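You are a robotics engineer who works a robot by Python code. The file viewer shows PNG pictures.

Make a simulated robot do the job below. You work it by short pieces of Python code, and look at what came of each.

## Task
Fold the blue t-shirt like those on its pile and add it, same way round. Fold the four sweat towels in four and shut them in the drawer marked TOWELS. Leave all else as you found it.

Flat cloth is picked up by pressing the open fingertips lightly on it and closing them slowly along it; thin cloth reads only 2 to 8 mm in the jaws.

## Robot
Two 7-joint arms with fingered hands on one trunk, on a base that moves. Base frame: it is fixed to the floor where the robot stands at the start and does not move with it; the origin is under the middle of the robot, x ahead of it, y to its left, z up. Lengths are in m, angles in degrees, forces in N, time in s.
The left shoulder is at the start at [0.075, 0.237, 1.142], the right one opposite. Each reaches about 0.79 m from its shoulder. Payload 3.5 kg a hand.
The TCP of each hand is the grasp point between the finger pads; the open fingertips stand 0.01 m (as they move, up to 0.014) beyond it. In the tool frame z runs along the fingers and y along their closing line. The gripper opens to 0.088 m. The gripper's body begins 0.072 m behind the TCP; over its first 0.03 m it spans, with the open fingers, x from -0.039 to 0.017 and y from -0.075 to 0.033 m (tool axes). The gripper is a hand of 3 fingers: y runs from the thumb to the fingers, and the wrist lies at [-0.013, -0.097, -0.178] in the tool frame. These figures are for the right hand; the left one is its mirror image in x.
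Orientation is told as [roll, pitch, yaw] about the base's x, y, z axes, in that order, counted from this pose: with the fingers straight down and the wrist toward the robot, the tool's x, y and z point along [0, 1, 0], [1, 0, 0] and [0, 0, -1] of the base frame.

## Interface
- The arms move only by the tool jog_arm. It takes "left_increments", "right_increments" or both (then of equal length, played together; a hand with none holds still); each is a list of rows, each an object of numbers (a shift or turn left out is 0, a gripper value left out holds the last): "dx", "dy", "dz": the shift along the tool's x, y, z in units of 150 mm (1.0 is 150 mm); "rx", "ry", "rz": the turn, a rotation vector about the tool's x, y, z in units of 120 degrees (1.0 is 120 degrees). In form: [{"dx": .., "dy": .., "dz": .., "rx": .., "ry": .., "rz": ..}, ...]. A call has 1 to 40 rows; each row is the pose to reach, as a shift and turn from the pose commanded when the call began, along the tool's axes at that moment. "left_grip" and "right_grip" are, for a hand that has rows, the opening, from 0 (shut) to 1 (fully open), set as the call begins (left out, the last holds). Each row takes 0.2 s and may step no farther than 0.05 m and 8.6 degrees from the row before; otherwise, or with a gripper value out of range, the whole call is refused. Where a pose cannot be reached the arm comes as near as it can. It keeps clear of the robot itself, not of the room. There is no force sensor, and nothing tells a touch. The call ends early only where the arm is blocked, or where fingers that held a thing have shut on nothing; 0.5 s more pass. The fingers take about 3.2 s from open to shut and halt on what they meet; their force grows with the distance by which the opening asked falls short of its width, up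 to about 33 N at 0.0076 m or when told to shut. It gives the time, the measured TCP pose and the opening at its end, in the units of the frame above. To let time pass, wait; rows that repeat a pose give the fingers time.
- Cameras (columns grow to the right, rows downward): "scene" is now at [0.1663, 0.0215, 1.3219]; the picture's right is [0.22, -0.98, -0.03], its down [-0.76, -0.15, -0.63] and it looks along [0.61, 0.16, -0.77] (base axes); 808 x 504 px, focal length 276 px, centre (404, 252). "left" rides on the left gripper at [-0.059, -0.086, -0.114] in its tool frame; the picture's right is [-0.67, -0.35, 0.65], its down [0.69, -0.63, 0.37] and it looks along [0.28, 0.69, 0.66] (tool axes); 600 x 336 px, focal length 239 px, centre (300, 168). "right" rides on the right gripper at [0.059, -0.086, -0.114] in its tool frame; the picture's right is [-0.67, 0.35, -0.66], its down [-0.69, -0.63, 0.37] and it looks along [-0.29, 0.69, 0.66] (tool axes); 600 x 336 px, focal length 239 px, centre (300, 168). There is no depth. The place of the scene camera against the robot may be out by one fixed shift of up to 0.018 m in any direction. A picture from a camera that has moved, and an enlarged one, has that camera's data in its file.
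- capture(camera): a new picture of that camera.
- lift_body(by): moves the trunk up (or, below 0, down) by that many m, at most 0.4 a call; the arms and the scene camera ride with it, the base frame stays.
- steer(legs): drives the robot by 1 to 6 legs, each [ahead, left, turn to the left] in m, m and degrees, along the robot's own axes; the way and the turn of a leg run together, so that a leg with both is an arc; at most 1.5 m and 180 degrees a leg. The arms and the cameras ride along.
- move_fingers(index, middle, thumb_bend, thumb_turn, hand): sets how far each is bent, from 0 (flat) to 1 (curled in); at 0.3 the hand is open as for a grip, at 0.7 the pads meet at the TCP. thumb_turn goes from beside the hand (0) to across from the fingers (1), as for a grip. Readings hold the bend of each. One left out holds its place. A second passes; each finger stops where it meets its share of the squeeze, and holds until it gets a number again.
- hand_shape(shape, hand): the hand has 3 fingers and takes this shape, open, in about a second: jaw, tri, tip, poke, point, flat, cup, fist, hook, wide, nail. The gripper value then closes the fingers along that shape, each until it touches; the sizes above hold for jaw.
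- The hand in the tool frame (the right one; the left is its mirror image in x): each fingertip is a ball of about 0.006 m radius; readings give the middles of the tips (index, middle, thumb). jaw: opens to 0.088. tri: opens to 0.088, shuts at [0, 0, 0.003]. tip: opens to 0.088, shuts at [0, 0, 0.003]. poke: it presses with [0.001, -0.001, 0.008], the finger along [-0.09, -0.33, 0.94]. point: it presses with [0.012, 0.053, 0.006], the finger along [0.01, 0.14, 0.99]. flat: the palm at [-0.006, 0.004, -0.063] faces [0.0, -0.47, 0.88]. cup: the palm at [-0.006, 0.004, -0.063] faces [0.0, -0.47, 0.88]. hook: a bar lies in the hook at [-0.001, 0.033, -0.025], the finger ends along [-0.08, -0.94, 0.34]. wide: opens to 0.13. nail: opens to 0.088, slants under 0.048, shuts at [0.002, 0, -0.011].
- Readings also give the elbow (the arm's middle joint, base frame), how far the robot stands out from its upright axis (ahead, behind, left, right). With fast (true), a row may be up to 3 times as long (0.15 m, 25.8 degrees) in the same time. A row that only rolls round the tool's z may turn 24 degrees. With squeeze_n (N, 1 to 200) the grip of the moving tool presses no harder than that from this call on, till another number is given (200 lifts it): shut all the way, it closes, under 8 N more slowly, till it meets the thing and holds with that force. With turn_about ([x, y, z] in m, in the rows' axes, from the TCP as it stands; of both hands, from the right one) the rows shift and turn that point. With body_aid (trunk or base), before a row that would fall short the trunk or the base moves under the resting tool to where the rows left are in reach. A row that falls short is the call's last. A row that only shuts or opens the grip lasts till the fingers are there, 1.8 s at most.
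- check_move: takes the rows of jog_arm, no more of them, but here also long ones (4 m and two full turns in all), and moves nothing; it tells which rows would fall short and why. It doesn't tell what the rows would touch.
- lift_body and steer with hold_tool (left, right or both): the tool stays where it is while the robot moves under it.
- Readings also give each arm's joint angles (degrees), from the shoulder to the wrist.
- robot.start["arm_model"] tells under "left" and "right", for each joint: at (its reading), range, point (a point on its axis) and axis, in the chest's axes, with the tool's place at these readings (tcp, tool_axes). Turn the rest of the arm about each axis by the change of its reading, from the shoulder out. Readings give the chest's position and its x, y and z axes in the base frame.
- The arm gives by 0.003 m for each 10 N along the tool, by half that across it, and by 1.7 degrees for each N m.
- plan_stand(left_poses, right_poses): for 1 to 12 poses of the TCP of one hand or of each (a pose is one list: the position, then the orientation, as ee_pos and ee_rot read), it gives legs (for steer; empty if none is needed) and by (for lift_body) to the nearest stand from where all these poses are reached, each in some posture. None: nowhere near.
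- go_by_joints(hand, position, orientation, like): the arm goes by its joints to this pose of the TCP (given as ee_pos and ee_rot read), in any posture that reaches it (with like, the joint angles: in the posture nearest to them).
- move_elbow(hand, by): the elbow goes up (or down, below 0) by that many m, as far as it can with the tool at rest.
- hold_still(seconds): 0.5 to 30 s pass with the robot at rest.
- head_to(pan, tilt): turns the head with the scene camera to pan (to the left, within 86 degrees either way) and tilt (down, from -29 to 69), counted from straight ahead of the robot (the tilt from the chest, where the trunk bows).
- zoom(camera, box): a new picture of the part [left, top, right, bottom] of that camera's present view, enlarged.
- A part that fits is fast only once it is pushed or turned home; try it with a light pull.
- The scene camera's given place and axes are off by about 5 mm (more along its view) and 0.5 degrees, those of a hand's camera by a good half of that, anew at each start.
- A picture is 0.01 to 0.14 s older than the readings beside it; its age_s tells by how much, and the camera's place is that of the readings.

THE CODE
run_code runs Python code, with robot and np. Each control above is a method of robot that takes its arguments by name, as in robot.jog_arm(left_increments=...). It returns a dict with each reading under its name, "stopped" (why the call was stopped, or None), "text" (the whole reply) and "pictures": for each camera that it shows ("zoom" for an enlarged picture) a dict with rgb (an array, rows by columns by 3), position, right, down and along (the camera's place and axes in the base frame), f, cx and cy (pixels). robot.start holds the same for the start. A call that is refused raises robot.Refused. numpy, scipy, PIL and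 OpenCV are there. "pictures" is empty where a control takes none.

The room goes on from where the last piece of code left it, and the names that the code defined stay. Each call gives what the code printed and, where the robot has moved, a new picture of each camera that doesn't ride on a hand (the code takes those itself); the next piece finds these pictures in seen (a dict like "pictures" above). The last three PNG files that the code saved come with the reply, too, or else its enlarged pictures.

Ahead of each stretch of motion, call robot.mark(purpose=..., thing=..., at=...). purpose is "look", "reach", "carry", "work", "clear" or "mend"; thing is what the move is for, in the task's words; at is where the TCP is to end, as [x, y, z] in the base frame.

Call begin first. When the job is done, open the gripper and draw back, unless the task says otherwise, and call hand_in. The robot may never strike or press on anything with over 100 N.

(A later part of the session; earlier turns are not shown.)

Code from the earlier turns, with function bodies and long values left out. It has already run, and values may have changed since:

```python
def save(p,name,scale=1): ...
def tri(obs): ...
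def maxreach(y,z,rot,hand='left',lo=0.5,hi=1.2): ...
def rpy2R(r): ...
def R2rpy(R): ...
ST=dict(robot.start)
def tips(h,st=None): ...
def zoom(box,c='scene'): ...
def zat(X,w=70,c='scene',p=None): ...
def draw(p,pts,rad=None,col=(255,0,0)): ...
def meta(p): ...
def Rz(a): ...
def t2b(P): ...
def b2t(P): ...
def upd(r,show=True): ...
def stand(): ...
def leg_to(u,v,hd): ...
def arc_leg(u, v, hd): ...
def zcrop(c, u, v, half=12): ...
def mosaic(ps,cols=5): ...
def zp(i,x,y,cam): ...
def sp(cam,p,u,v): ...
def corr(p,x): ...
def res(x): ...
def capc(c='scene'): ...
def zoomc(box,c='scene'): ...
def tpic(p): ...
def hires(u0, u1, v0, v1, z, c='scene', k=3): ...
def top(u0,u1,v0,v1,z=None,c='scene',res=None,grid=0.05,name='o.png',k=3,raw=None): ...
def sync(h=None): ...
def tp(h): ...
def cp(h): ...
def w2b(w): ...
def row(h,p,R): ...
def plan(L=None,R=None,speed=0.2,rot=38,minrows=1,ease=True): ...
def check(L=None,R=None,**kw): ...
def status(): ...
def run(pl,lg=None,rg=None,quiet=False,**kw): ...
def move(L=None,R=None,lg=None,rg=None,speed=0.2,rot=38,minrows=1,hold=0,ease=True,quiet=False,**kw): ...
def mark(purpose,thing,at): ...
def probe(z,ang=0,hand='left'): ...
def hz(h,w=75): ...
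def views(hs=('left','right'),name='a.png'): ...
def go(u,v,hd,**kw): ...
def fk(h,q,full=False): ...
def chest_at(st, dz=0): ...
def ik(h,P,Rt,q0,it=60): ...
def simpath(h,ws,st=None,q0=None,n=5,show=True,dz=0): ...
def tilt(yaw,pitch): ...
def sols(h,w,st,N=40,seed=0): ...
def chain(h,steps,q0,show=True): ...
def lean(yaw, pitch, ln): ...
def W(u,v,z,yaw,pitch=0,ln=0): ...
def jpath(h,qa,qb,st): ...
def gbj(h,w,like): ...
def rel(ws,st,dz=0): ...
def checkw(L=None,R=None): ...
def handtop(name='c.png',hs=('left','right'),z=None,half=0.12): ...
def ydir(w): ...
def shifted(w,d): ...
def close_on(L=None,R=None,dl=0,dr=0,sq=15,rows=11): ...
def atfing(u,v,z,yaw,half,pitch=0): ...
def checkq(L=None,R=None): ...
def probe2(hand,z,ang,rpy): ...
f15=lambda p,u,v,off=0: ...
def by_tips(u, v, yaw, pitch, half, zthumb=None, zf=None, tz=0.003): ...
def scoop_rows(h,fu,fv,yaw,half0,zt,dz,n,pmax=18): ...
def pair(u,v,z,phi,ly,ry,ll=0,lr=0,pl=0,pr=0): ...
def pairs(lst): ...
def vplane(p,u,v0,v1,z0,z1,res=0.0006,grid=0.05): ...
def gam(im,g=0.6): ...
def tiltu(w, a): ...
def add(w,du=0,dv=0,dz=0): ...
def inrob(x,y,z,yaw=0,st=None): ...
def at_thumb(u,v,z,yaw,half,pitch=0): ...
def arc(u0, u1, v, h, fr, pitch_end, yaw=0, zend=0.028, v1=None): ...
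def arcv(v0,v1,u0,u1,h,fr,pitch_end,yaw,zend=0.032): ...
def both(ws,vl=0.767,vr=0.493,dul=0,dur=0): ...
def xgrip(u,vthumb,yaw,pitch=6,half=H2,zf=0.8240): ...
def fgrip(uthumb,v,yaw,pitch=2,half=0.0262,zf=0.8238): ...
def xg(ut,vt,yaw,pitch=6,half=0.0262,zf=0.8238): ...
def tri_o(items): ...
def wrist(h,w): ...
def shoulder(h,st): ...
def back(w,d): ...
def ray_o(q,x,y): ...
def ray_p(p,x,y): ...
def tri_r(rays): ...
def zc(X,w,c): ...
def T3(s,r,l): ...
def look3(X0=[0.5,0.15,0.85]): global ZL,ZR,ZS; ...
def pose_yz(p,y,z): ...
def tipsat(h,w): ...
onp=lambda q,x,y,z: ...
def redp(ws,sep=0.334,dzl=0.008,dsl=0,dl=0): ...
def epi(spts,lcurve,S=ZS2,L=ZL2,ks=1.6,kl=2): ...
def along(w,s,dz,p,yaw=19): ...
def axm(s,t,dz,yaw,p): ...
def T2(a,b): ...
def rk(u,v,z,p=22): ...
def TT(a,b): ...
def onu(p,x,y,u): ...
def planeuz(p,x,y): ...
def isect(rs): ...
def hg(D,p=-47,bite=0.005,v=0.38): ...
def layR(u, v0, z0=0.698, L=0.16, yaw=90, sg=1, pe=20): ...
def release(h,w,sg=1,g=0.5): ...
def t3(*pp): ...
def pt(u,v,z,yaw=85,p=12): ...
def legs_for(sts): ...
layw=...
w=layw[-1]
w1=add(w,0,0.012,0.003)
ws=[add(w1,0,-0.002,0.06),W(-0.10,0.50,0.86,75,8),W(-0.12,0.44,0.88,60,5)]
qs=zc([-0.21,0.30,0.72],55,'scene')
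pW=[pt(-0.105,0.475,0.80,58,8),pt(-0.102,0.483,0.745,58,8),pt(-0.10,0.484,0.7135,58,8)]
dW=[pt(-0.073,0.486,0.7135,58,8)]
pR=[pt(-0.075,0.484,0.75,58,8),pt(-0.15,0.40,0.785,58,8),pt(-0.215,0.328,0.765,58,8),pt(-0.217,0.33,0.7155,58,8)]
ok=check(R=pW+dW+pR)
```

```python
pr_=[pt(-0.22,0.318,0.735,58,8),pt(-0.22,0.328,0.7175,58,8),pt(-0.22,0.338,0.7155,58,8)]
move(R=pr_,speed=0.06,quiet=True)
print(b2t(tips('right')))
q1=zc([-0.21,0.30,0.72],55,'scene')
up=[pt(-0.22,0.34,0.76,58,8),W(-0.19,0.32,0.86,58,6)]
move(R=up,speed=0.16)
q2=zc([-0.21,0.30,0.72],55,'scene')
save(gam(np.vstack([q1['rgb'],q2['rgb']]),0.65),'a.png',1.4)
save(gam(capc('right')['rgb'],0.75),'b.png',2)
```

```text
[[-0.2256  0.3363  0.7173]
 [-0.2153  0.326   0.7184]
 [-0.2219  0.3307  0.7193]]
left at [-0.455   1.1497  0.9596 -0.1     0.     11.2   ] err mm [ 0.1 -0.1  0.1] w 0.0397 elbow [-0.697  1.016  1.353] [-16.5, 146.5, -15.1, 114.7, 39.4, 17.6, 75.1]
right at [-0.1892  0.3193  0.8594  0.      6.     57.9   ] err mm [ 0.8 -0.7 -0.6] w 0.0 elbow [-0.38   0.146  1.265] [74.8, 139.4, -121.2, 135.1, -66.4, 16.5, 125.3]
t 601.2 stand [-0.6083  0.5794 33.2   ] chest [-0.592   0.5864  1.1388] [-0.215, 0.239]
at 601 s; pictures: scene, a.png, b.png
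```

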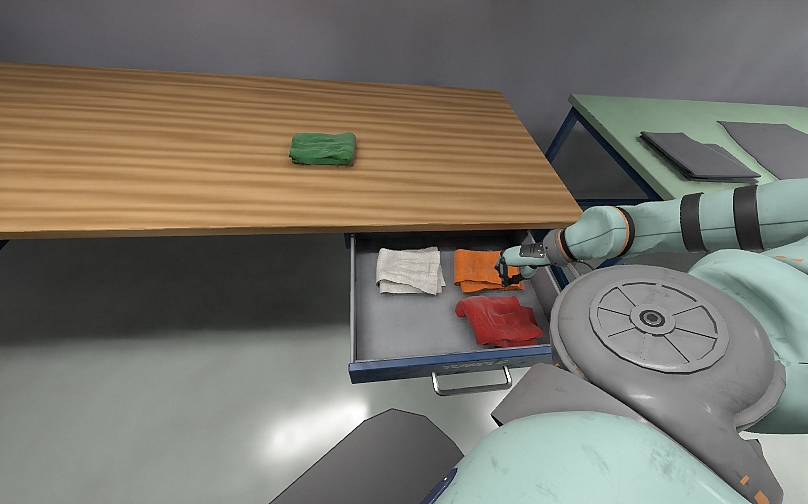

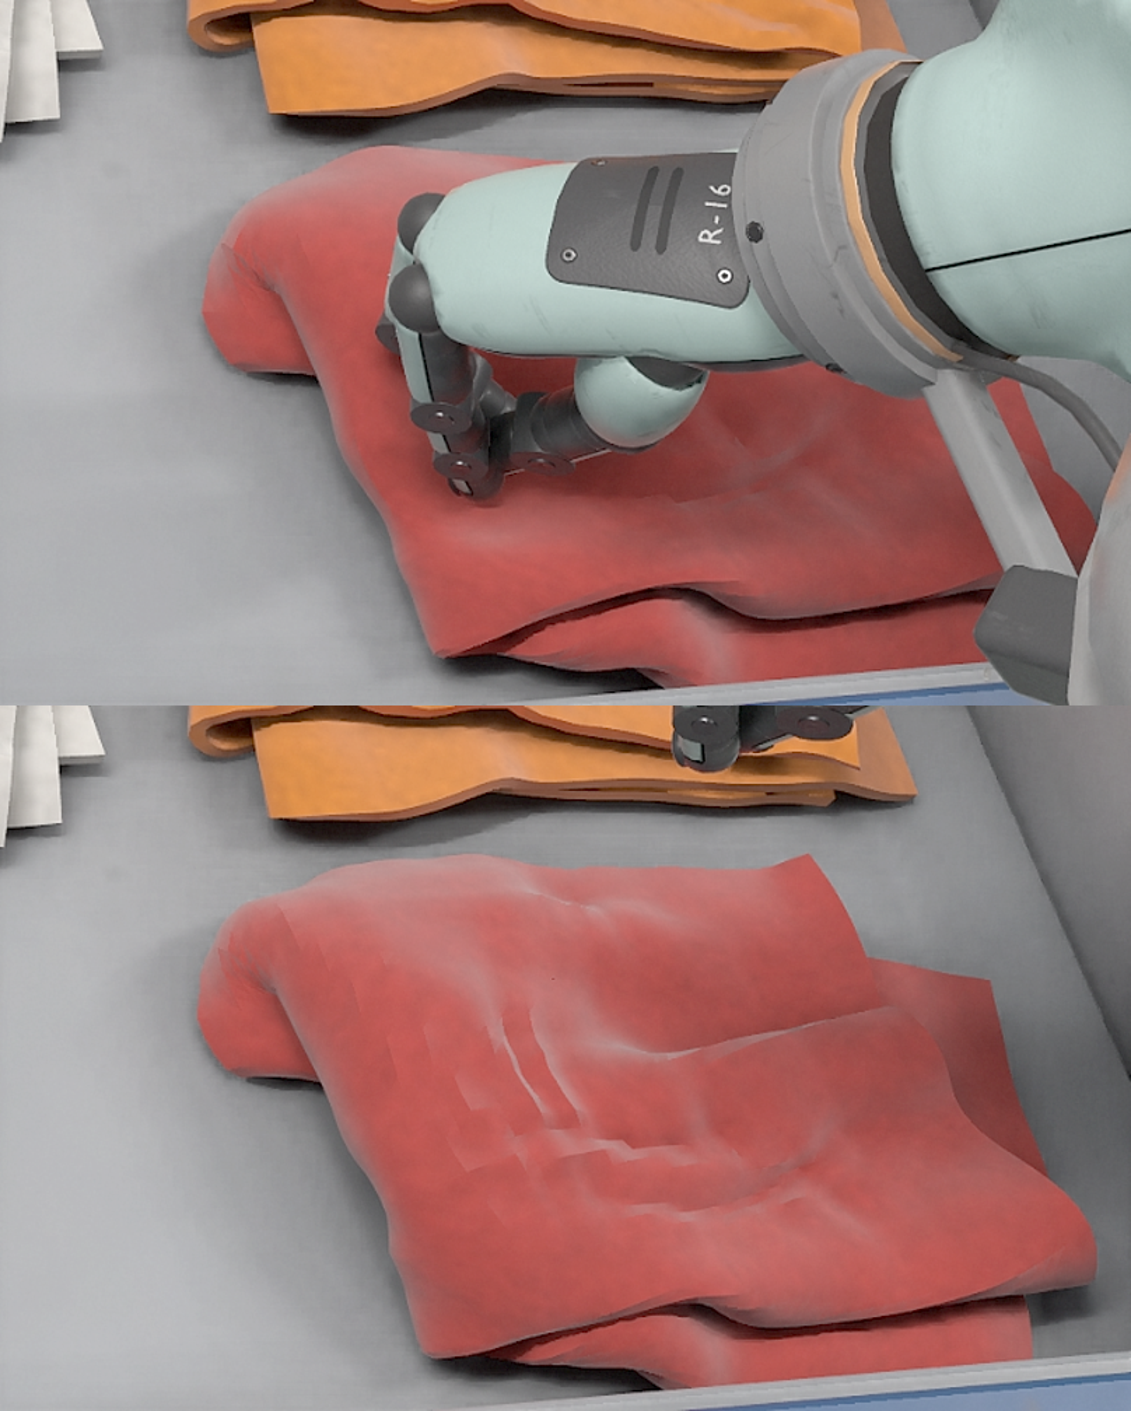

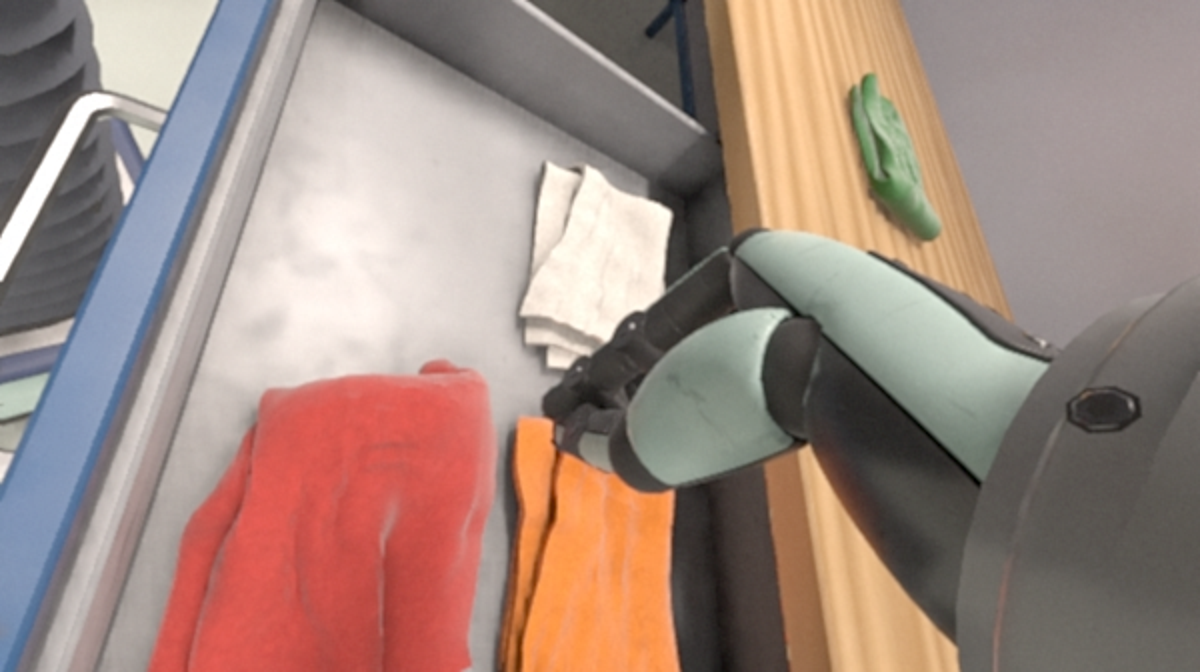

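```python
top(0.17,0.43,0.55,0.88,z=0.84,name='o.png')
stL=(-0.34,0.868,-50)
gG=xg(0.30,0.662,-90,10.5,half=0.031); cG=shifted(gG,-0.018)
uu=-0.212
layg=[W(uu,0.60,0.905,-90,12),W(uu,0.555,0.855,-90,15),W(uu,0.50,0.795,-90,17),W(uu,0.46,0.745,-90,17),W(uu,0.44,0.716,-90,15)]
ws=[add(gG,0,0,0.05),gG,cG,add(cG,0,0.012,0.045),W(0.295,0.70,0.95,-90,9),W(0.25,0.72,1.01,-90,8),W(0.0,0.68,1.02,-90,8),W(-0.18,0.645,0.99,-90,9),W(uu,0.63,0.94,-90,10)]+layg
print(checkq(L=rel(ws,stL))); q,e=simpath('left',ws,stL)
print('hands after the drive:',[np.round(np.r_[stL[:2],0]+Rz(stL[2]-stand()[2])@(tp(h)[:3]-np.r_[stand()[:2],0]),3) for h in('left','right')])
```

```text
left hand would fall short: row 8, 9, 10, 11, 12, 13, 14 (row 8: joint 4, 5, 7 at its end (1 is at the shoulder); short by 0.
l [  0.3     0.63    0.883   0.     10.5   -90.   ] [-63. 144.  43.  84. -41.  29. 131.] err 0.065 elbow [0.15 0.96 1.25]
l [  0.3     0.63    0.833   0.     10.5   -90.   ] [-63. 144.  38.  89. -35.  20. 130.] err 0.092 elbow [0.15 0.96 1.25]
l [  0.3     0.648   0.833   0.     10.5   -90.   ] [-63. 144.  36.  89. -31.  21. 125.] err 0.081 elbow [0.15 0.96 1.25]
l [  0.3     0.66    0.878   0.     10.5   -90.   ] [-63. 144.  40.  84. -36.  30. 125.] err 0.049 elbow [0.15 0.96 1.25]
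l [  0.295   0.7     0.95   -0.      9.    -90.   ] [-60. 142.  42.  77. -39.  47. 119.] err 0.000 elbow [0.14 0.97 1.26]
l [  0.25   0.72   1.01   0.     8.   -90.  ] [-39. 133.  33.  94. -51.  49. 131.] err 0.000 elbow [0.13 1.03 1.29]
l [  0.     0.68   1.02   0.     8.   -90.  ] [-13. 144.  26. 131. -48.  29. 169.] err 0.044 elbow [0.07 1.01 1.36]
l [ -0.18    0.645   0.99   -0.      9.    -90.   ] [-23. 144.  41. 141. -34.  16. 169.] err 0.151 elbow [0.08 0.99 1.35]
l [ -0.212   0.63    0.94    0.     10.    -90.   ] [-39. 144.  46. 141. -37.   7. 169.] err 0.187 elbow [0.11 0.97 1.32]
l [ -0.212   0.6     0.905   0.     12.    -90.   ] [-46. 144.  45. 141. -39.   0. 169.] err 0.211 elbow [0.12 0.97 1.3 ]
l [ -0.212   0.555   0.855   0.     15.    -90.   ] [-63. 144.  57. 130. -52.  10. 169.] err 0.245 elbow [0.14 0.96 1.26]
l [ -0.212   0.5     0.795   0.     17.    -90.   ] [-63. 144.  57. 128. -52.  11. 169.] err 0.300 elbow [0.14 0.96 1.26]
l [ -0.212   0.46    0.745   0.     17.    -90.   ] [-63. 144.  54. 127. -52.   9. 169.] err 0.347 elbow [0.14 0.96 1.26]
l [ -0.212   0.44    0.716   0.     15.    -90.   ] [-63. 144.  53. 127. -52.   6. 169.] err 0.372 elbow [0.14 0.96 1.26]
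hands after the drive: [array([0.244, 0.783, 0.96 ]), array([-0.549,  0.421,  0.859])]
at 601 s; pictures: scene, o.png
```

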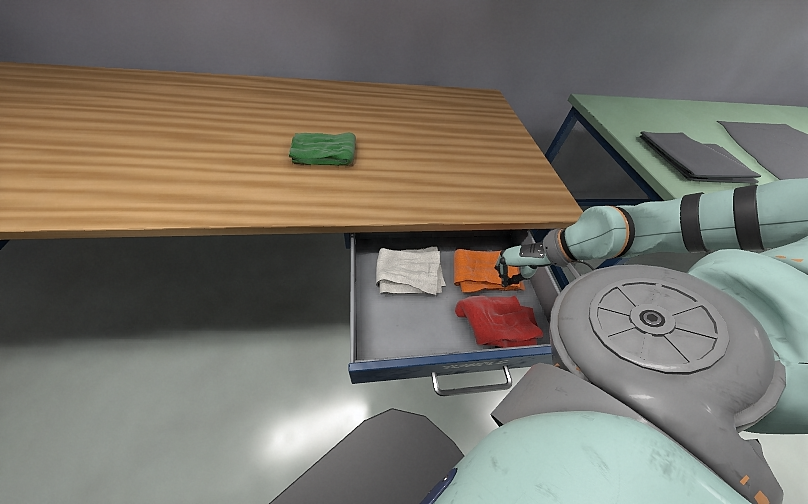

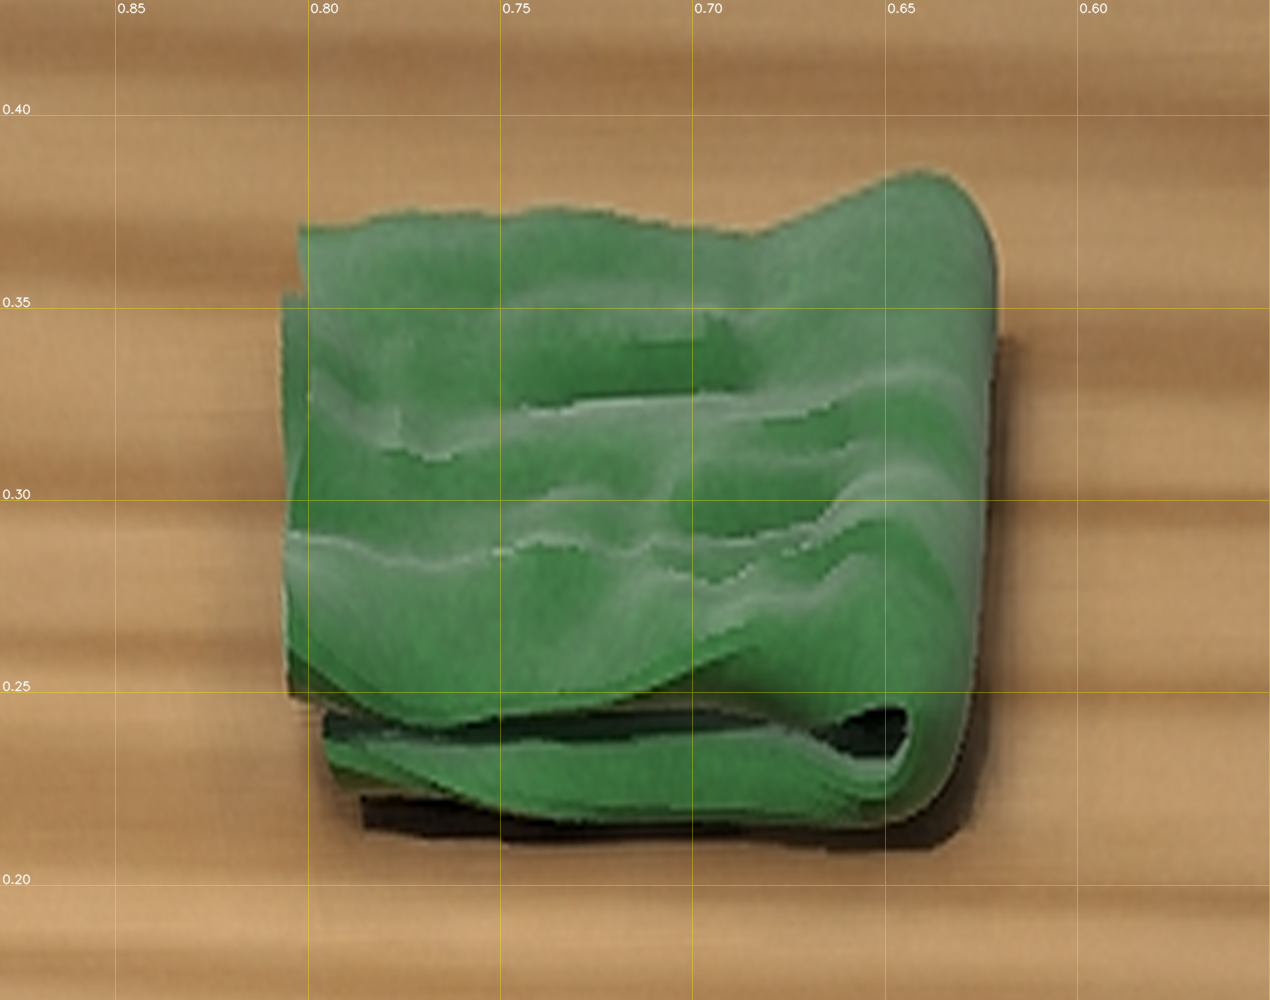

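```python
hov=W(0.27,0.68,0.95,-90,10)
c,C=chest_at(stL)
qg,e=ik('left',C.T@(np.array(hov[:3])-c),C.T@rpy2R(hov[3:6]),[60,60,-36,85,103,-92,22],100); print(qg.round(),e)
jpath('left',ST['left_joint angles'],qg,stand())
q,e=simpath('left',ws,stL,q0=qg)
```

```text
[ 51.  71. -28.  91. 113. -90.  11.] 7.494725877277112e-06
0.0 [-0.46  1.15  0.96] cam [-0.53  1.07  1.08] wrist [-0.56  1.14  1.14]
0.12 [-0.45  1.21  0.99] cam [-0.53  1.11  1.08] wrist [-0.57  1.16  1.15]
0.25 [-0.46  1.26  1.01] cam [-0.53  1.14  1.09] wrist [-0.58  1.18  1.16]
0.38 [-0.47  1.29  1.01] cam [-0.52  1.16  1.08] wrist [-0.58  1.19  1.16]
0.5 [-0.47  1.3   1.  ] cam [-0.51  1.17  1.07] wrist [-0.57  1.2   1.15]
0.62 [-0.46  1.29  0.97] cam [-0.5   1.17  1.07] wrist [-0.54  1.21  1.14]
0.75 [-0.43  1.26  0.95] cam [-0.47  1.16  1.06] wrist [-0.51  1.21  1.13]
0.88 [-0.39  1.22  0.95] cam [-0.45  1.14  1.06] wrist [-0.46  1.2   1.13]
1.0 [-0.35  1.16  0.95] cam [-0.42  1.11  1.08] wrist [-0.41  1.18  1.14]
l [  0.3     0.63    0.883   0.     10.5   -90.   ] [ 55.  57. -32.  72. 104. -87.   1.] err 0.000 elbow [0.17 0.94 1.05]
l [  0.3     0.63    0.833   0.     10.5   -90.   ] [ 52.  53. -32.  68.  99. -81.  -4.] err 0.000 elbow [0.17 0.94 1.03]
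l [  0.3     0.648   0.833   0.     10.5   -90.   ] [ 49.  56. -31.  72. 100. -81.  -4.] err 0.000 elbow [0.17 0.96 1.03]
l [  0.3     0.66    0.878   0.     10.5   -90.   ] [ 50.  61. -30.  77. 105. -86.   0.] err 0.000 elbow [0.17 0.97 1.05]
l [  0.295   0.7     0.95   -0.      9.    -90.   ] [ 48.  73. -26.  87. 115. -90.   5.] err 0.000 elbow [0.18 1.02 1.09]
l [  0.25   0.72   1.01   0.     8.   -90.  ] [ 47.  83. -22. 100. 123. -90.  14.] err 0.000 elbow [0.17 1.06 1.13]
l [  0.     0.68   1.02   0.     8.   -90.  ] [ 70.  72. -40. 140. 112. -97.  74.] err 0.000 elbow [0.19 0.97 1.14]
l [ -0.18    0.645   0.99   -0.      9.    -90.   ] [  72.   19.  -49.  140.  128. -160.  142.] err 0.000 elbow [0.07 0.75 1.03]
l [ -0.212   0.63    0.94    0.     10.    -90.   ] [  64.   11.  -56.  134.  114. -161.  137.] err 0.000 elbow [0.03 0.76 0.97]
l [ -0.212   0.6     0.905   0.     12.    -90.   ] [  52.    4.  -53.  125.  100. -161.  120.] err 0.000 elbow [-0.01  0.78  0.92]
l [ -0.212   0.555   0.855   0.     15.    -90.   ] [  43.   -4.  -49.  110.   72. -144.   88.] err 0.000 elbow [-0.06  0.8   0.89]
l [ -0.212   0.5     0.795   0.     17.    -90.   ] [  48.   -5.  -52.   90.   59. -117.   71.] err 0.000 elbow [-0.06  0.78  0.91]
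l [ -0.212   0.46    0.745   0.     17.    -90.   ] [ 53.  -8. -54.  71.  52. -97.  60.] err 0.000 elbow [-0.07  0.75  0.93]
l [ -0.212   0.44    0.716   0.     15.    -90.   ] [ 55. -10. -57.  61.  47. -85.  55.] err 0.000 elbow [-0.08  0.75  0.93]
at 601 s; pictures: none, as the robot has not moved
```

```python
mark('reach','green sweat towel',hov)
qg,e=ik('left',C.T@(np.array(hov[:3])-c),C.T@rpy2R(hov[3:6]),[68,62,-42,88,108,-92,20],100); print(qg.round())
gbj('left',rel([hov],stL)[0],qg)
r=upd(robot.steer(legs=legs_for([(-0.57,0.87,-5),stL]))); sync(); status()
upd(robot.head_to(pan=5,tilt=42)); sync()
top(0.17,0.43,0.55,0.88,z=0.84,name='o.png')
qs=zc([-0.21,0.30,0.72],50,'scene'); save(gam(qs['rgb'],0.6),'a.png',2)
save(gam(capc('right')['rgb'],0.75),'b.png',2)
```

```text
[ 54.  74. -35.  91. 115. -85.   9.]
left at [-0.3493  1.1629  0.9504  0.     10.     -6.8   ] err mm [0. 0. 0.] w 0.0397 elbow [-0.69   1.117  1.108] [53.6, 75.0, -34.7, 91.7, 115.0, -85.1, 9.7]
right at [-0.1899  0.3196  0.8599 -0.1     6.     57.8   ] err mm [0. 0. 0.] w 0.0 elbow [-0.381  0.146  1.265] [74.7, 139.5, -121.2, 135.3, -66.5, 16.5, 125.3]
t 603.7 stand [-0.6083  0.5794 33.2   ] chest [-0.5921  0.5868  1.1388] [-0.215, 0.239]
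left at [  0.2748   0.6687   0.9497   0.      10.1    -90.7   ] err mm [0. 0. 0.] w 0.0397 elbow [0.192 1.004 1.108] [53.6, 75.0, -34.7, 91.6, 114.9, -85.1, 9.7]
right at [ -0.5474   0.4208   0.8596   0.       6.1    -26.    ] err mm [0. 0. 0.] w 0.0 elbow [-0.741  0.593  1.265] [74.7, 139.5, -121.1, 135.3, -66.5, 16.5, 125.4]
t 608.4 stand [ -0.3366   0.8605 -51.2   ] chest [-0.3241  0.849   1.1387] [-0.216, 0.238]
at 610 s; pictures: scene, o.png, a.png, b.png
```

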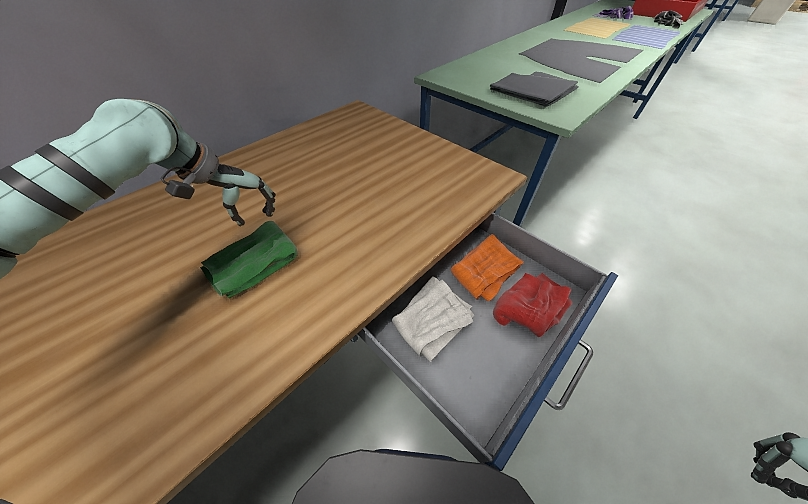

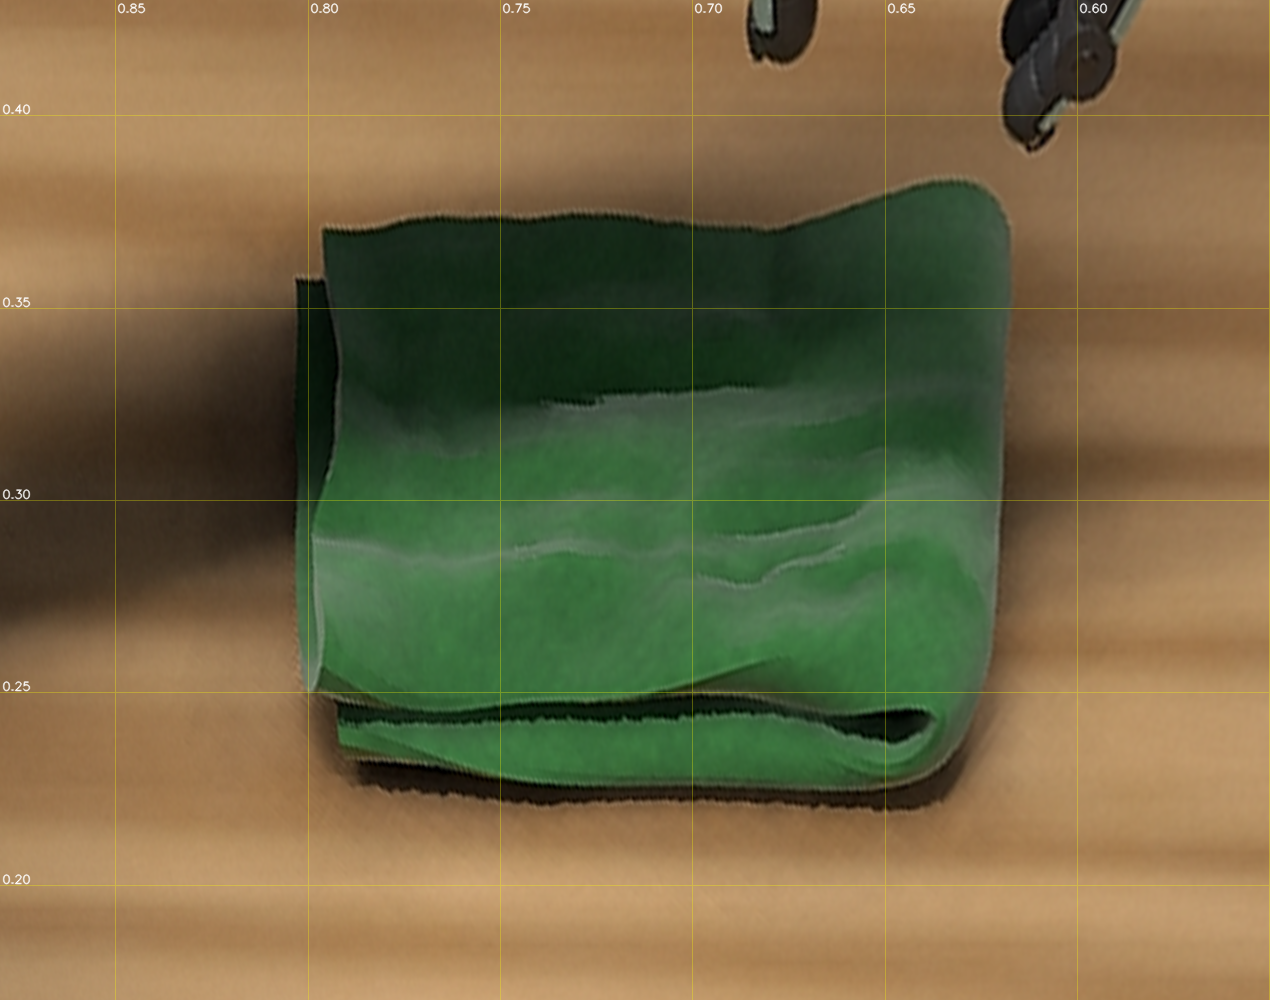

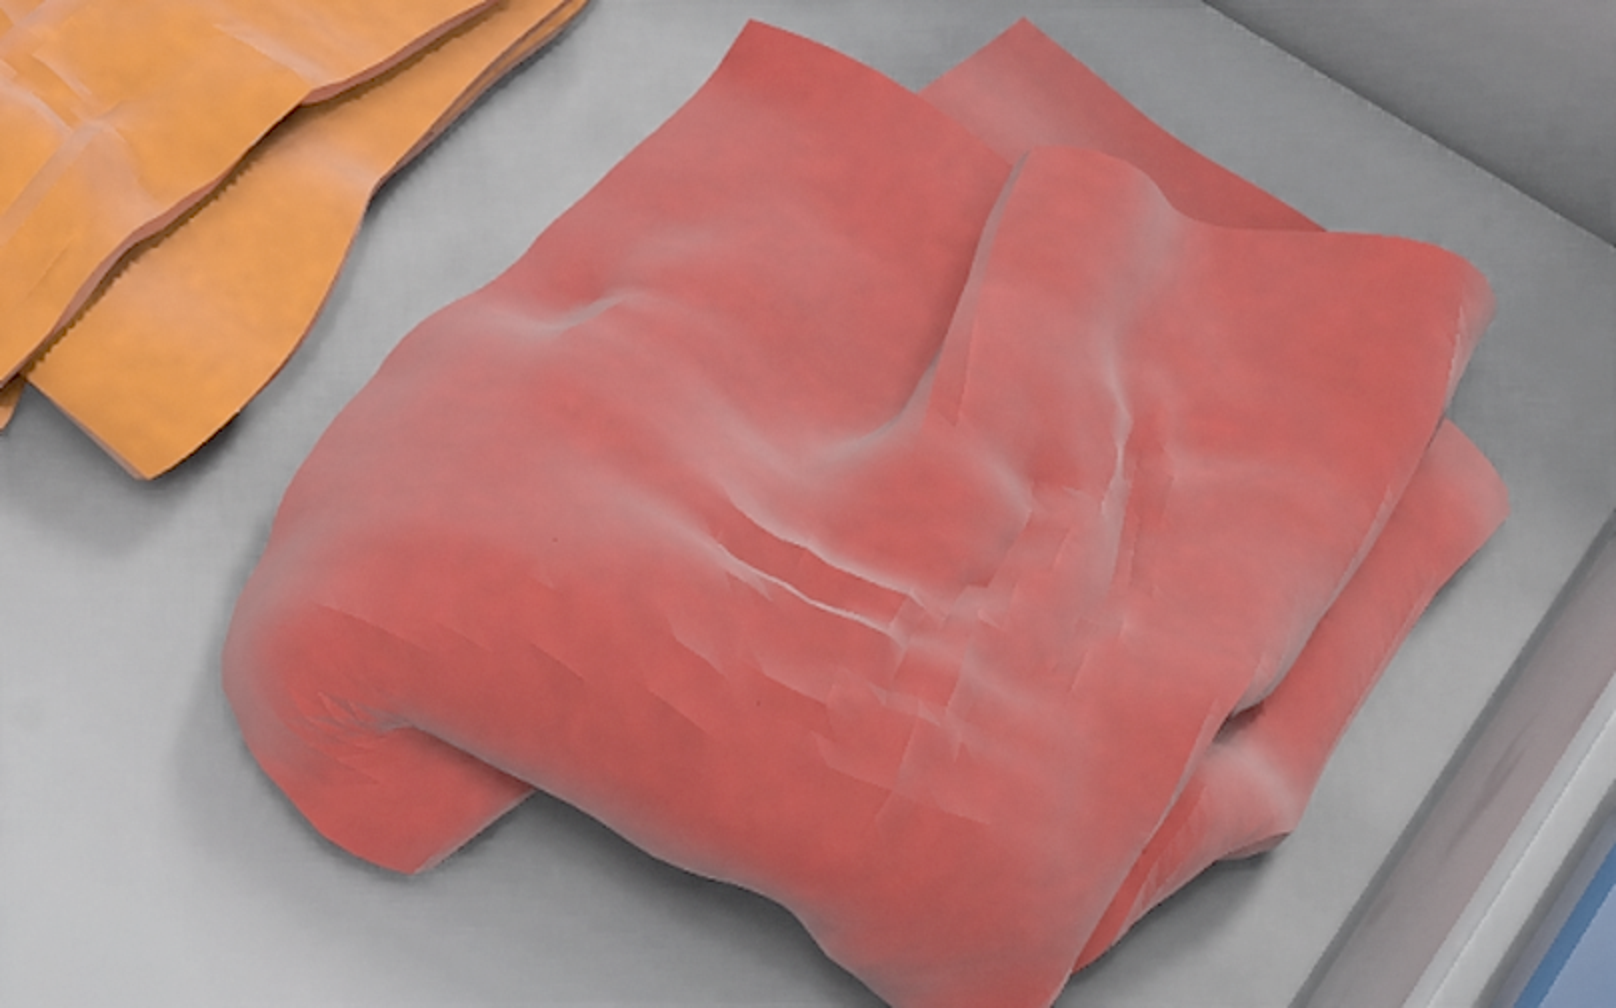

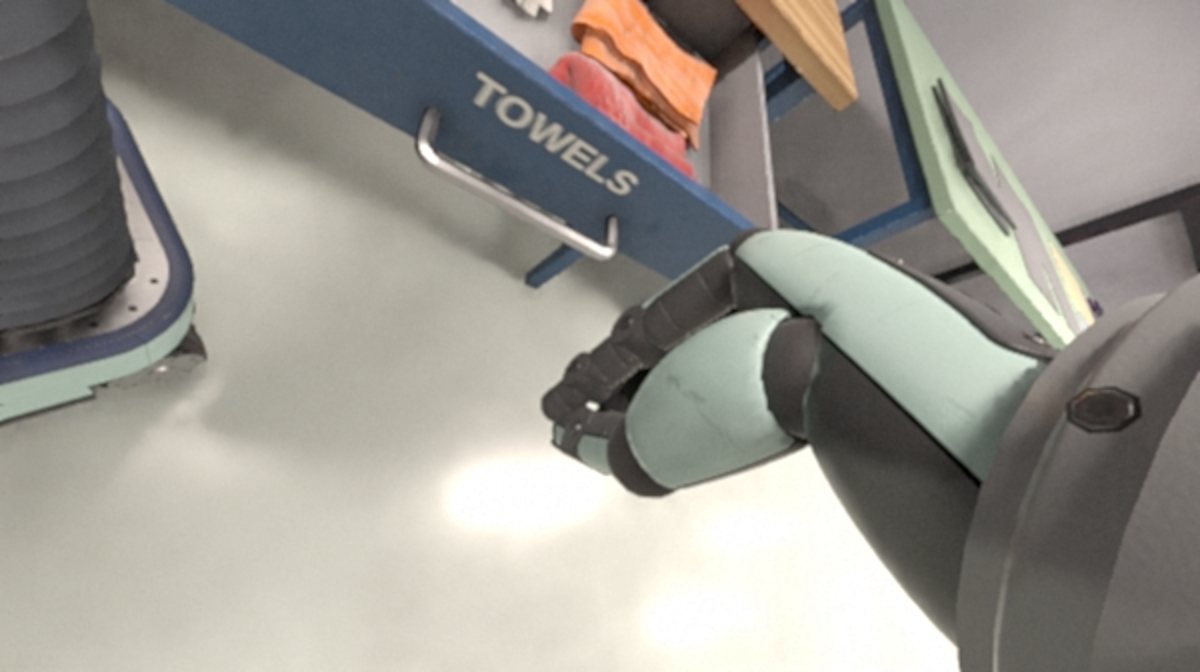

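```python
gG=xg(0.295,0.667,-91,10,half=0.0345); cG=shifted(gG,-0.021)
uu=-0.212
layg=[W(uu,0.60,0.905,-90,12),W(uu,0.555,0.855,-90,15),W(uu,0.50,0.795,-90,17),W(uu,0.46,0.745,-90,17),W(uu,0.44,0.716,-90,15)]
carry=[W(0.29,0.70,0.95,-90,9),W(0.25,0.715,1.01,-90,8),W(0.03,0.66,1.02,-90,8),W(-0.17,0.625,0.99,-90,9),W(uu,0.62,0.945,-90,10)]
ok=check(L=[add(gG,0,0,0.05),gG,cG,add(cG,0,0.012,0.045)]+carry+layg)
if ok:
    mark('reach','green sweat towel',gG)
    move(L=[add(gG,-0.003,0.003,0.05),gG],lg=0.66,speed=0.14)
    print(b2t(tips('left')))
    views(('left',),'a.png')
```

```text
30 rows: every row is in reach
left at [  0.2939   0.6309   0.835    0.2      9.9    -91.1   ] err mm [-0.4 -0.4  1.6] w 0.0583 elbow [0.18  0.955 1.042] [50.8, 59.6, -37.8, 75.1, 102.2, -75.6, -3.2]
right at [ -0.5484   0.4215   0.8597  -0.       6.     -26.1   ] err mm [-0.6 -0.  -0.2] w 0.0 elbow [-0.741  0.593  1.265] [74.7, 139.5, -121.2, 135.3, -66.5, 16.5, 125.3]
t 611.5 stand [ -0.3366   0.8605 -51.2   ] chest [-0.3255  0.8496  1.1389] [-0.216, 0.238]
[[0.2876 0.5972 0.8262]
 [0.3021 0.5967 0.8256]
 [0.2944 0.6663 0.8383]]
at 611 s; pictures: scene, a.png
```

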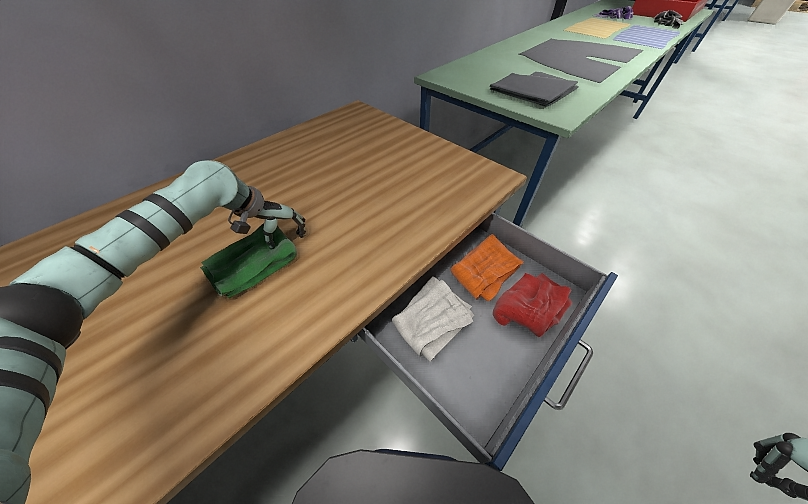

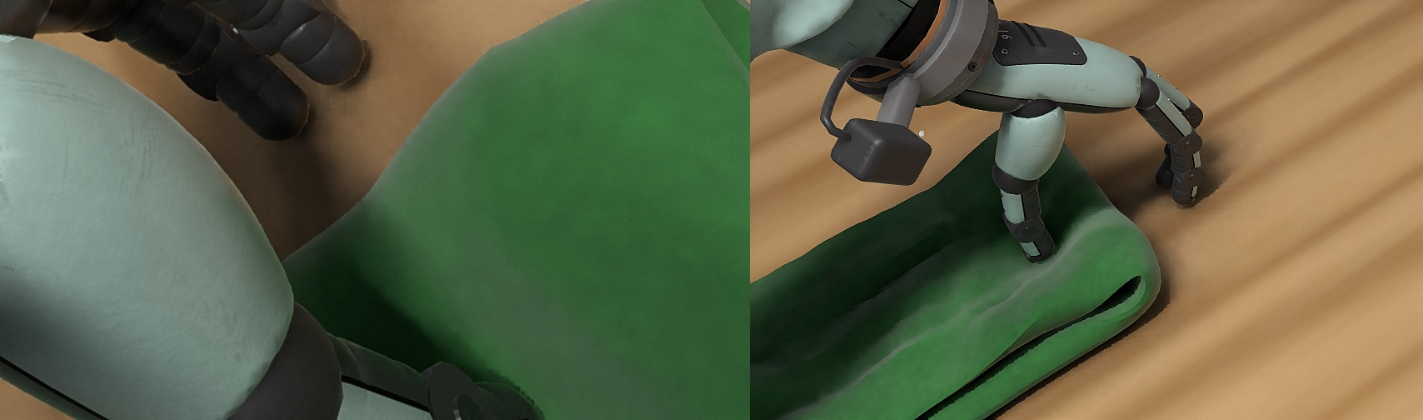

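```python
close_on(L=gG,dl=-0.021,rows=10)
print(ST['left_fingertips'])
mark('carry','green sweat towel',layg[-1])
move(L=[add(cG,0,0.008,0.045)],speed=0.1)
print(ST['left_fingertips'])
save(gam(zc([0.295,0.70,0.85],60,'scene')['rgb'],0.65),'a.png',1.8)
save(gam(capc('left')['rgb'],0.7),'b.png',2)
```

```text
left at [  0.2945   0.6505   0.8355   0.2      9.9    -91.1   ] err mm [-0.2 -1.9  2.1] w 0.009 elbow [0.181 0.975 1.044] [47.9, 62.6, -36.6, 78.3, 103.2, -74.9, -3.6]
right at [ -0.5484   0.4212   0.8595  -0.       6.     -26.1   ] err mm [-0.6 -0.3 -0.4] w 0.0 elbow [-0.741  0.593  1.265] [74.7, 139.5, -121.1, 135.3, -66.5, 16.5, 125.4]
t 614.0 stand [ -0.3366   0.8605 -51.2   ] chest [-0.3257  0.8494  1.1388] [-0.216, 0.238]
[[-0.0053, 0.0019, 0.0025], [0.0107, 0.0019, 0.0034], [-0.0003, -0.0245, 0.0028]]
left at [  0.2948   0.66     0.8782   0.1      9.9    -91.1   ] err mm [ 0.  -0.3 -0.2] w 0.0 elbow [0.187 0.987 1.068] [49.4, 67.5, -35.5, 82.8, 107.8, -78.9, 0.2]
right at [ -0.5477   0.4214   0.8599  -0.       6.     -26.1   ] err mm [ 0.1 -0.1  0. ] w 0.0 elbow [-0.741  0.593  1.265] [74.7, 139.6, -121.1, 135.3, -66.5, 16.5, 125.3]
t 615.3 stand [ -0.3366   0.8605 -51.2   ] chest [-0.3247  0.8496  1.1388] [-0.216, 0.238]
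[[-0.0059, -0.0009, 0.0023], [0.0115, -0.0013, 0.0036], [0.0005, -0.0197, 0.0036]]
at 615 s; pictures: scene, a.png, b.png
```

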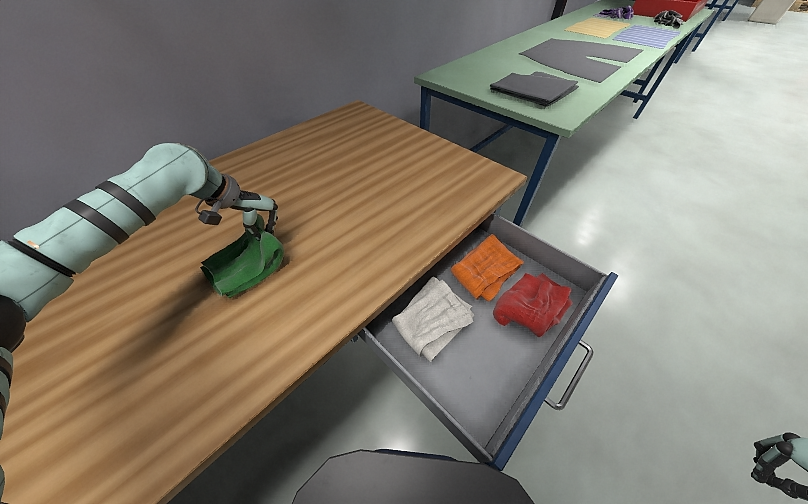

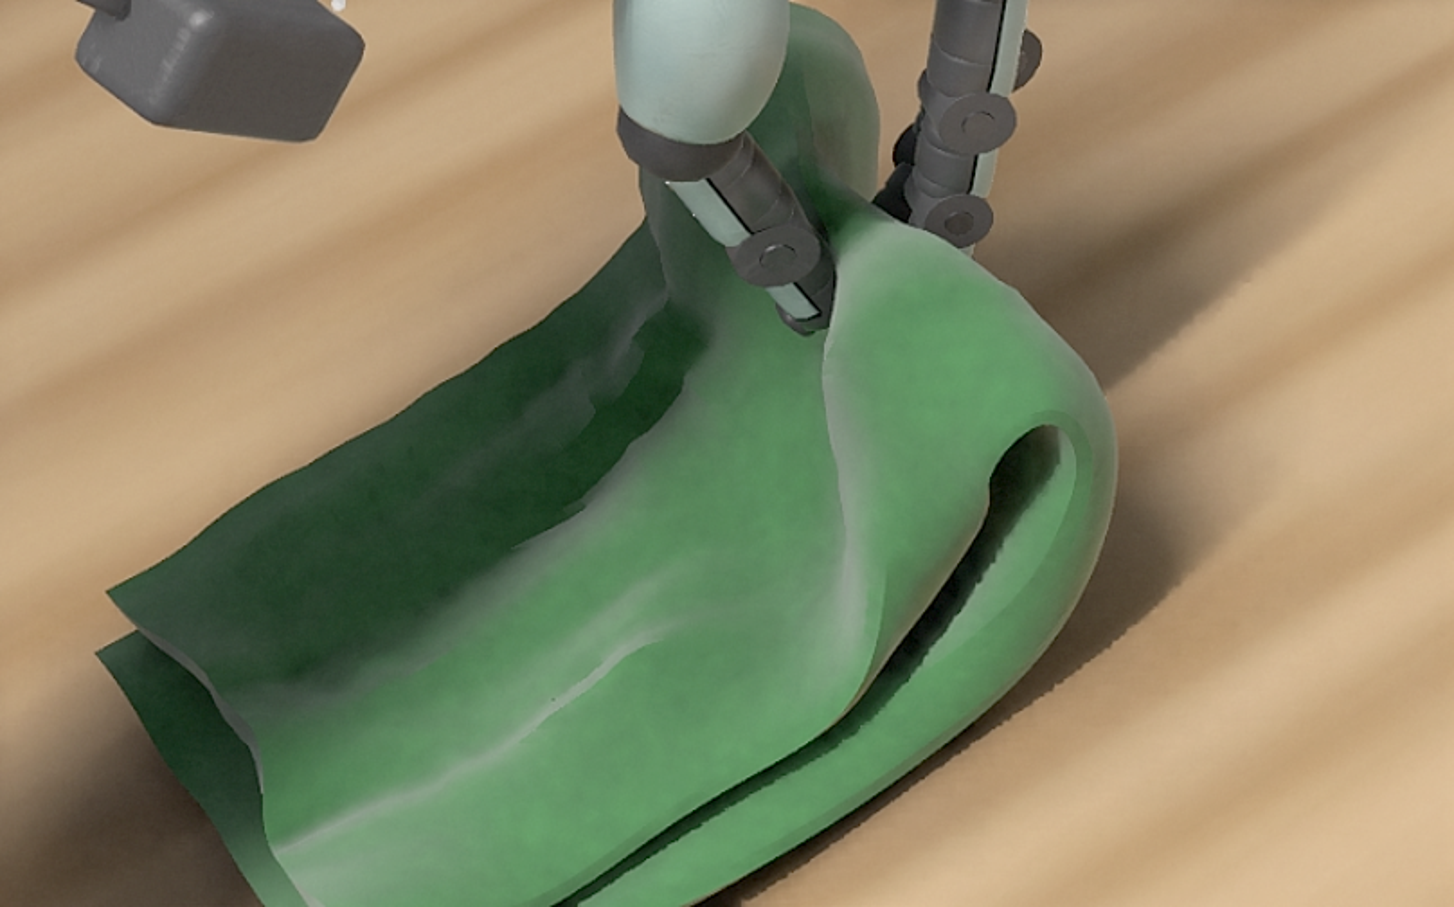

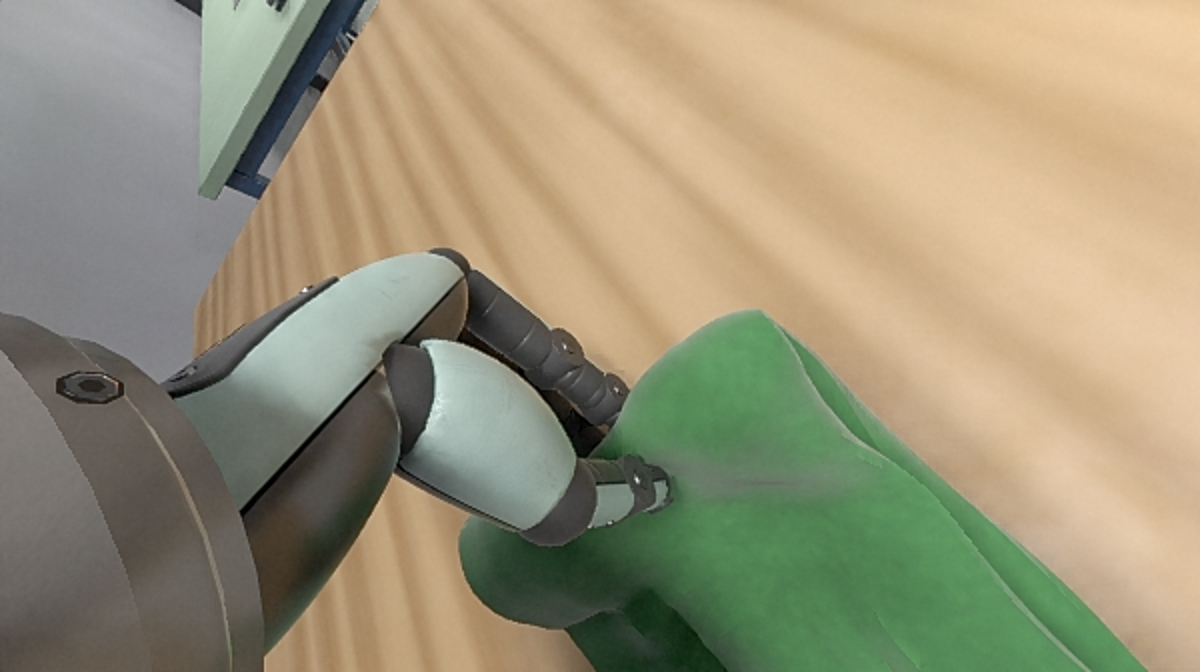

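```python
move(L=[W(0.293,0.69,0.94,-90.5,9)],speed=0.12,ease=False)
print(ST['left_fingertips'])
save(gam(zc([0.295,0.74,0.87],70,'scene')['rgb'],0.6),'a.png',1.8)
save(gam(capc('left')['rgb'],0.7),'b.png',2)
```

```text
left at [  0.2927   0.6895   0.9399   0.3      9.2    -90.6   ] err mm [-0.3 -0.5 -0.1] w 0.0 elbow [0.188 1.02  1.106] [49.2, 76.8, -32.2, 89.9, 115.8, -82.5, 3.8]
right at [ -0.5476   0.4214   0.8599  -0.       6.     -26.1   ] err mm [ 0.2 -0.1  0. ] w 0.0 elbow [-0.741  0.593  1.265] [74.7, 139.5, -121.1, 135.3, -66.5, 16.5, 125.4]
t 616.6 stand [ -0.3366   0.8605 -51.2   ] chest [-0.3246  0.8497  1.1388] [-0.216, 0.238]
[[-0.0057, -0.0018, 0.002], [0.0103, -0.0015, 0.0037], [0.0005, -0.0197, 0.0036]]
at 617 s; pictures: scene, a.png, b.png
```

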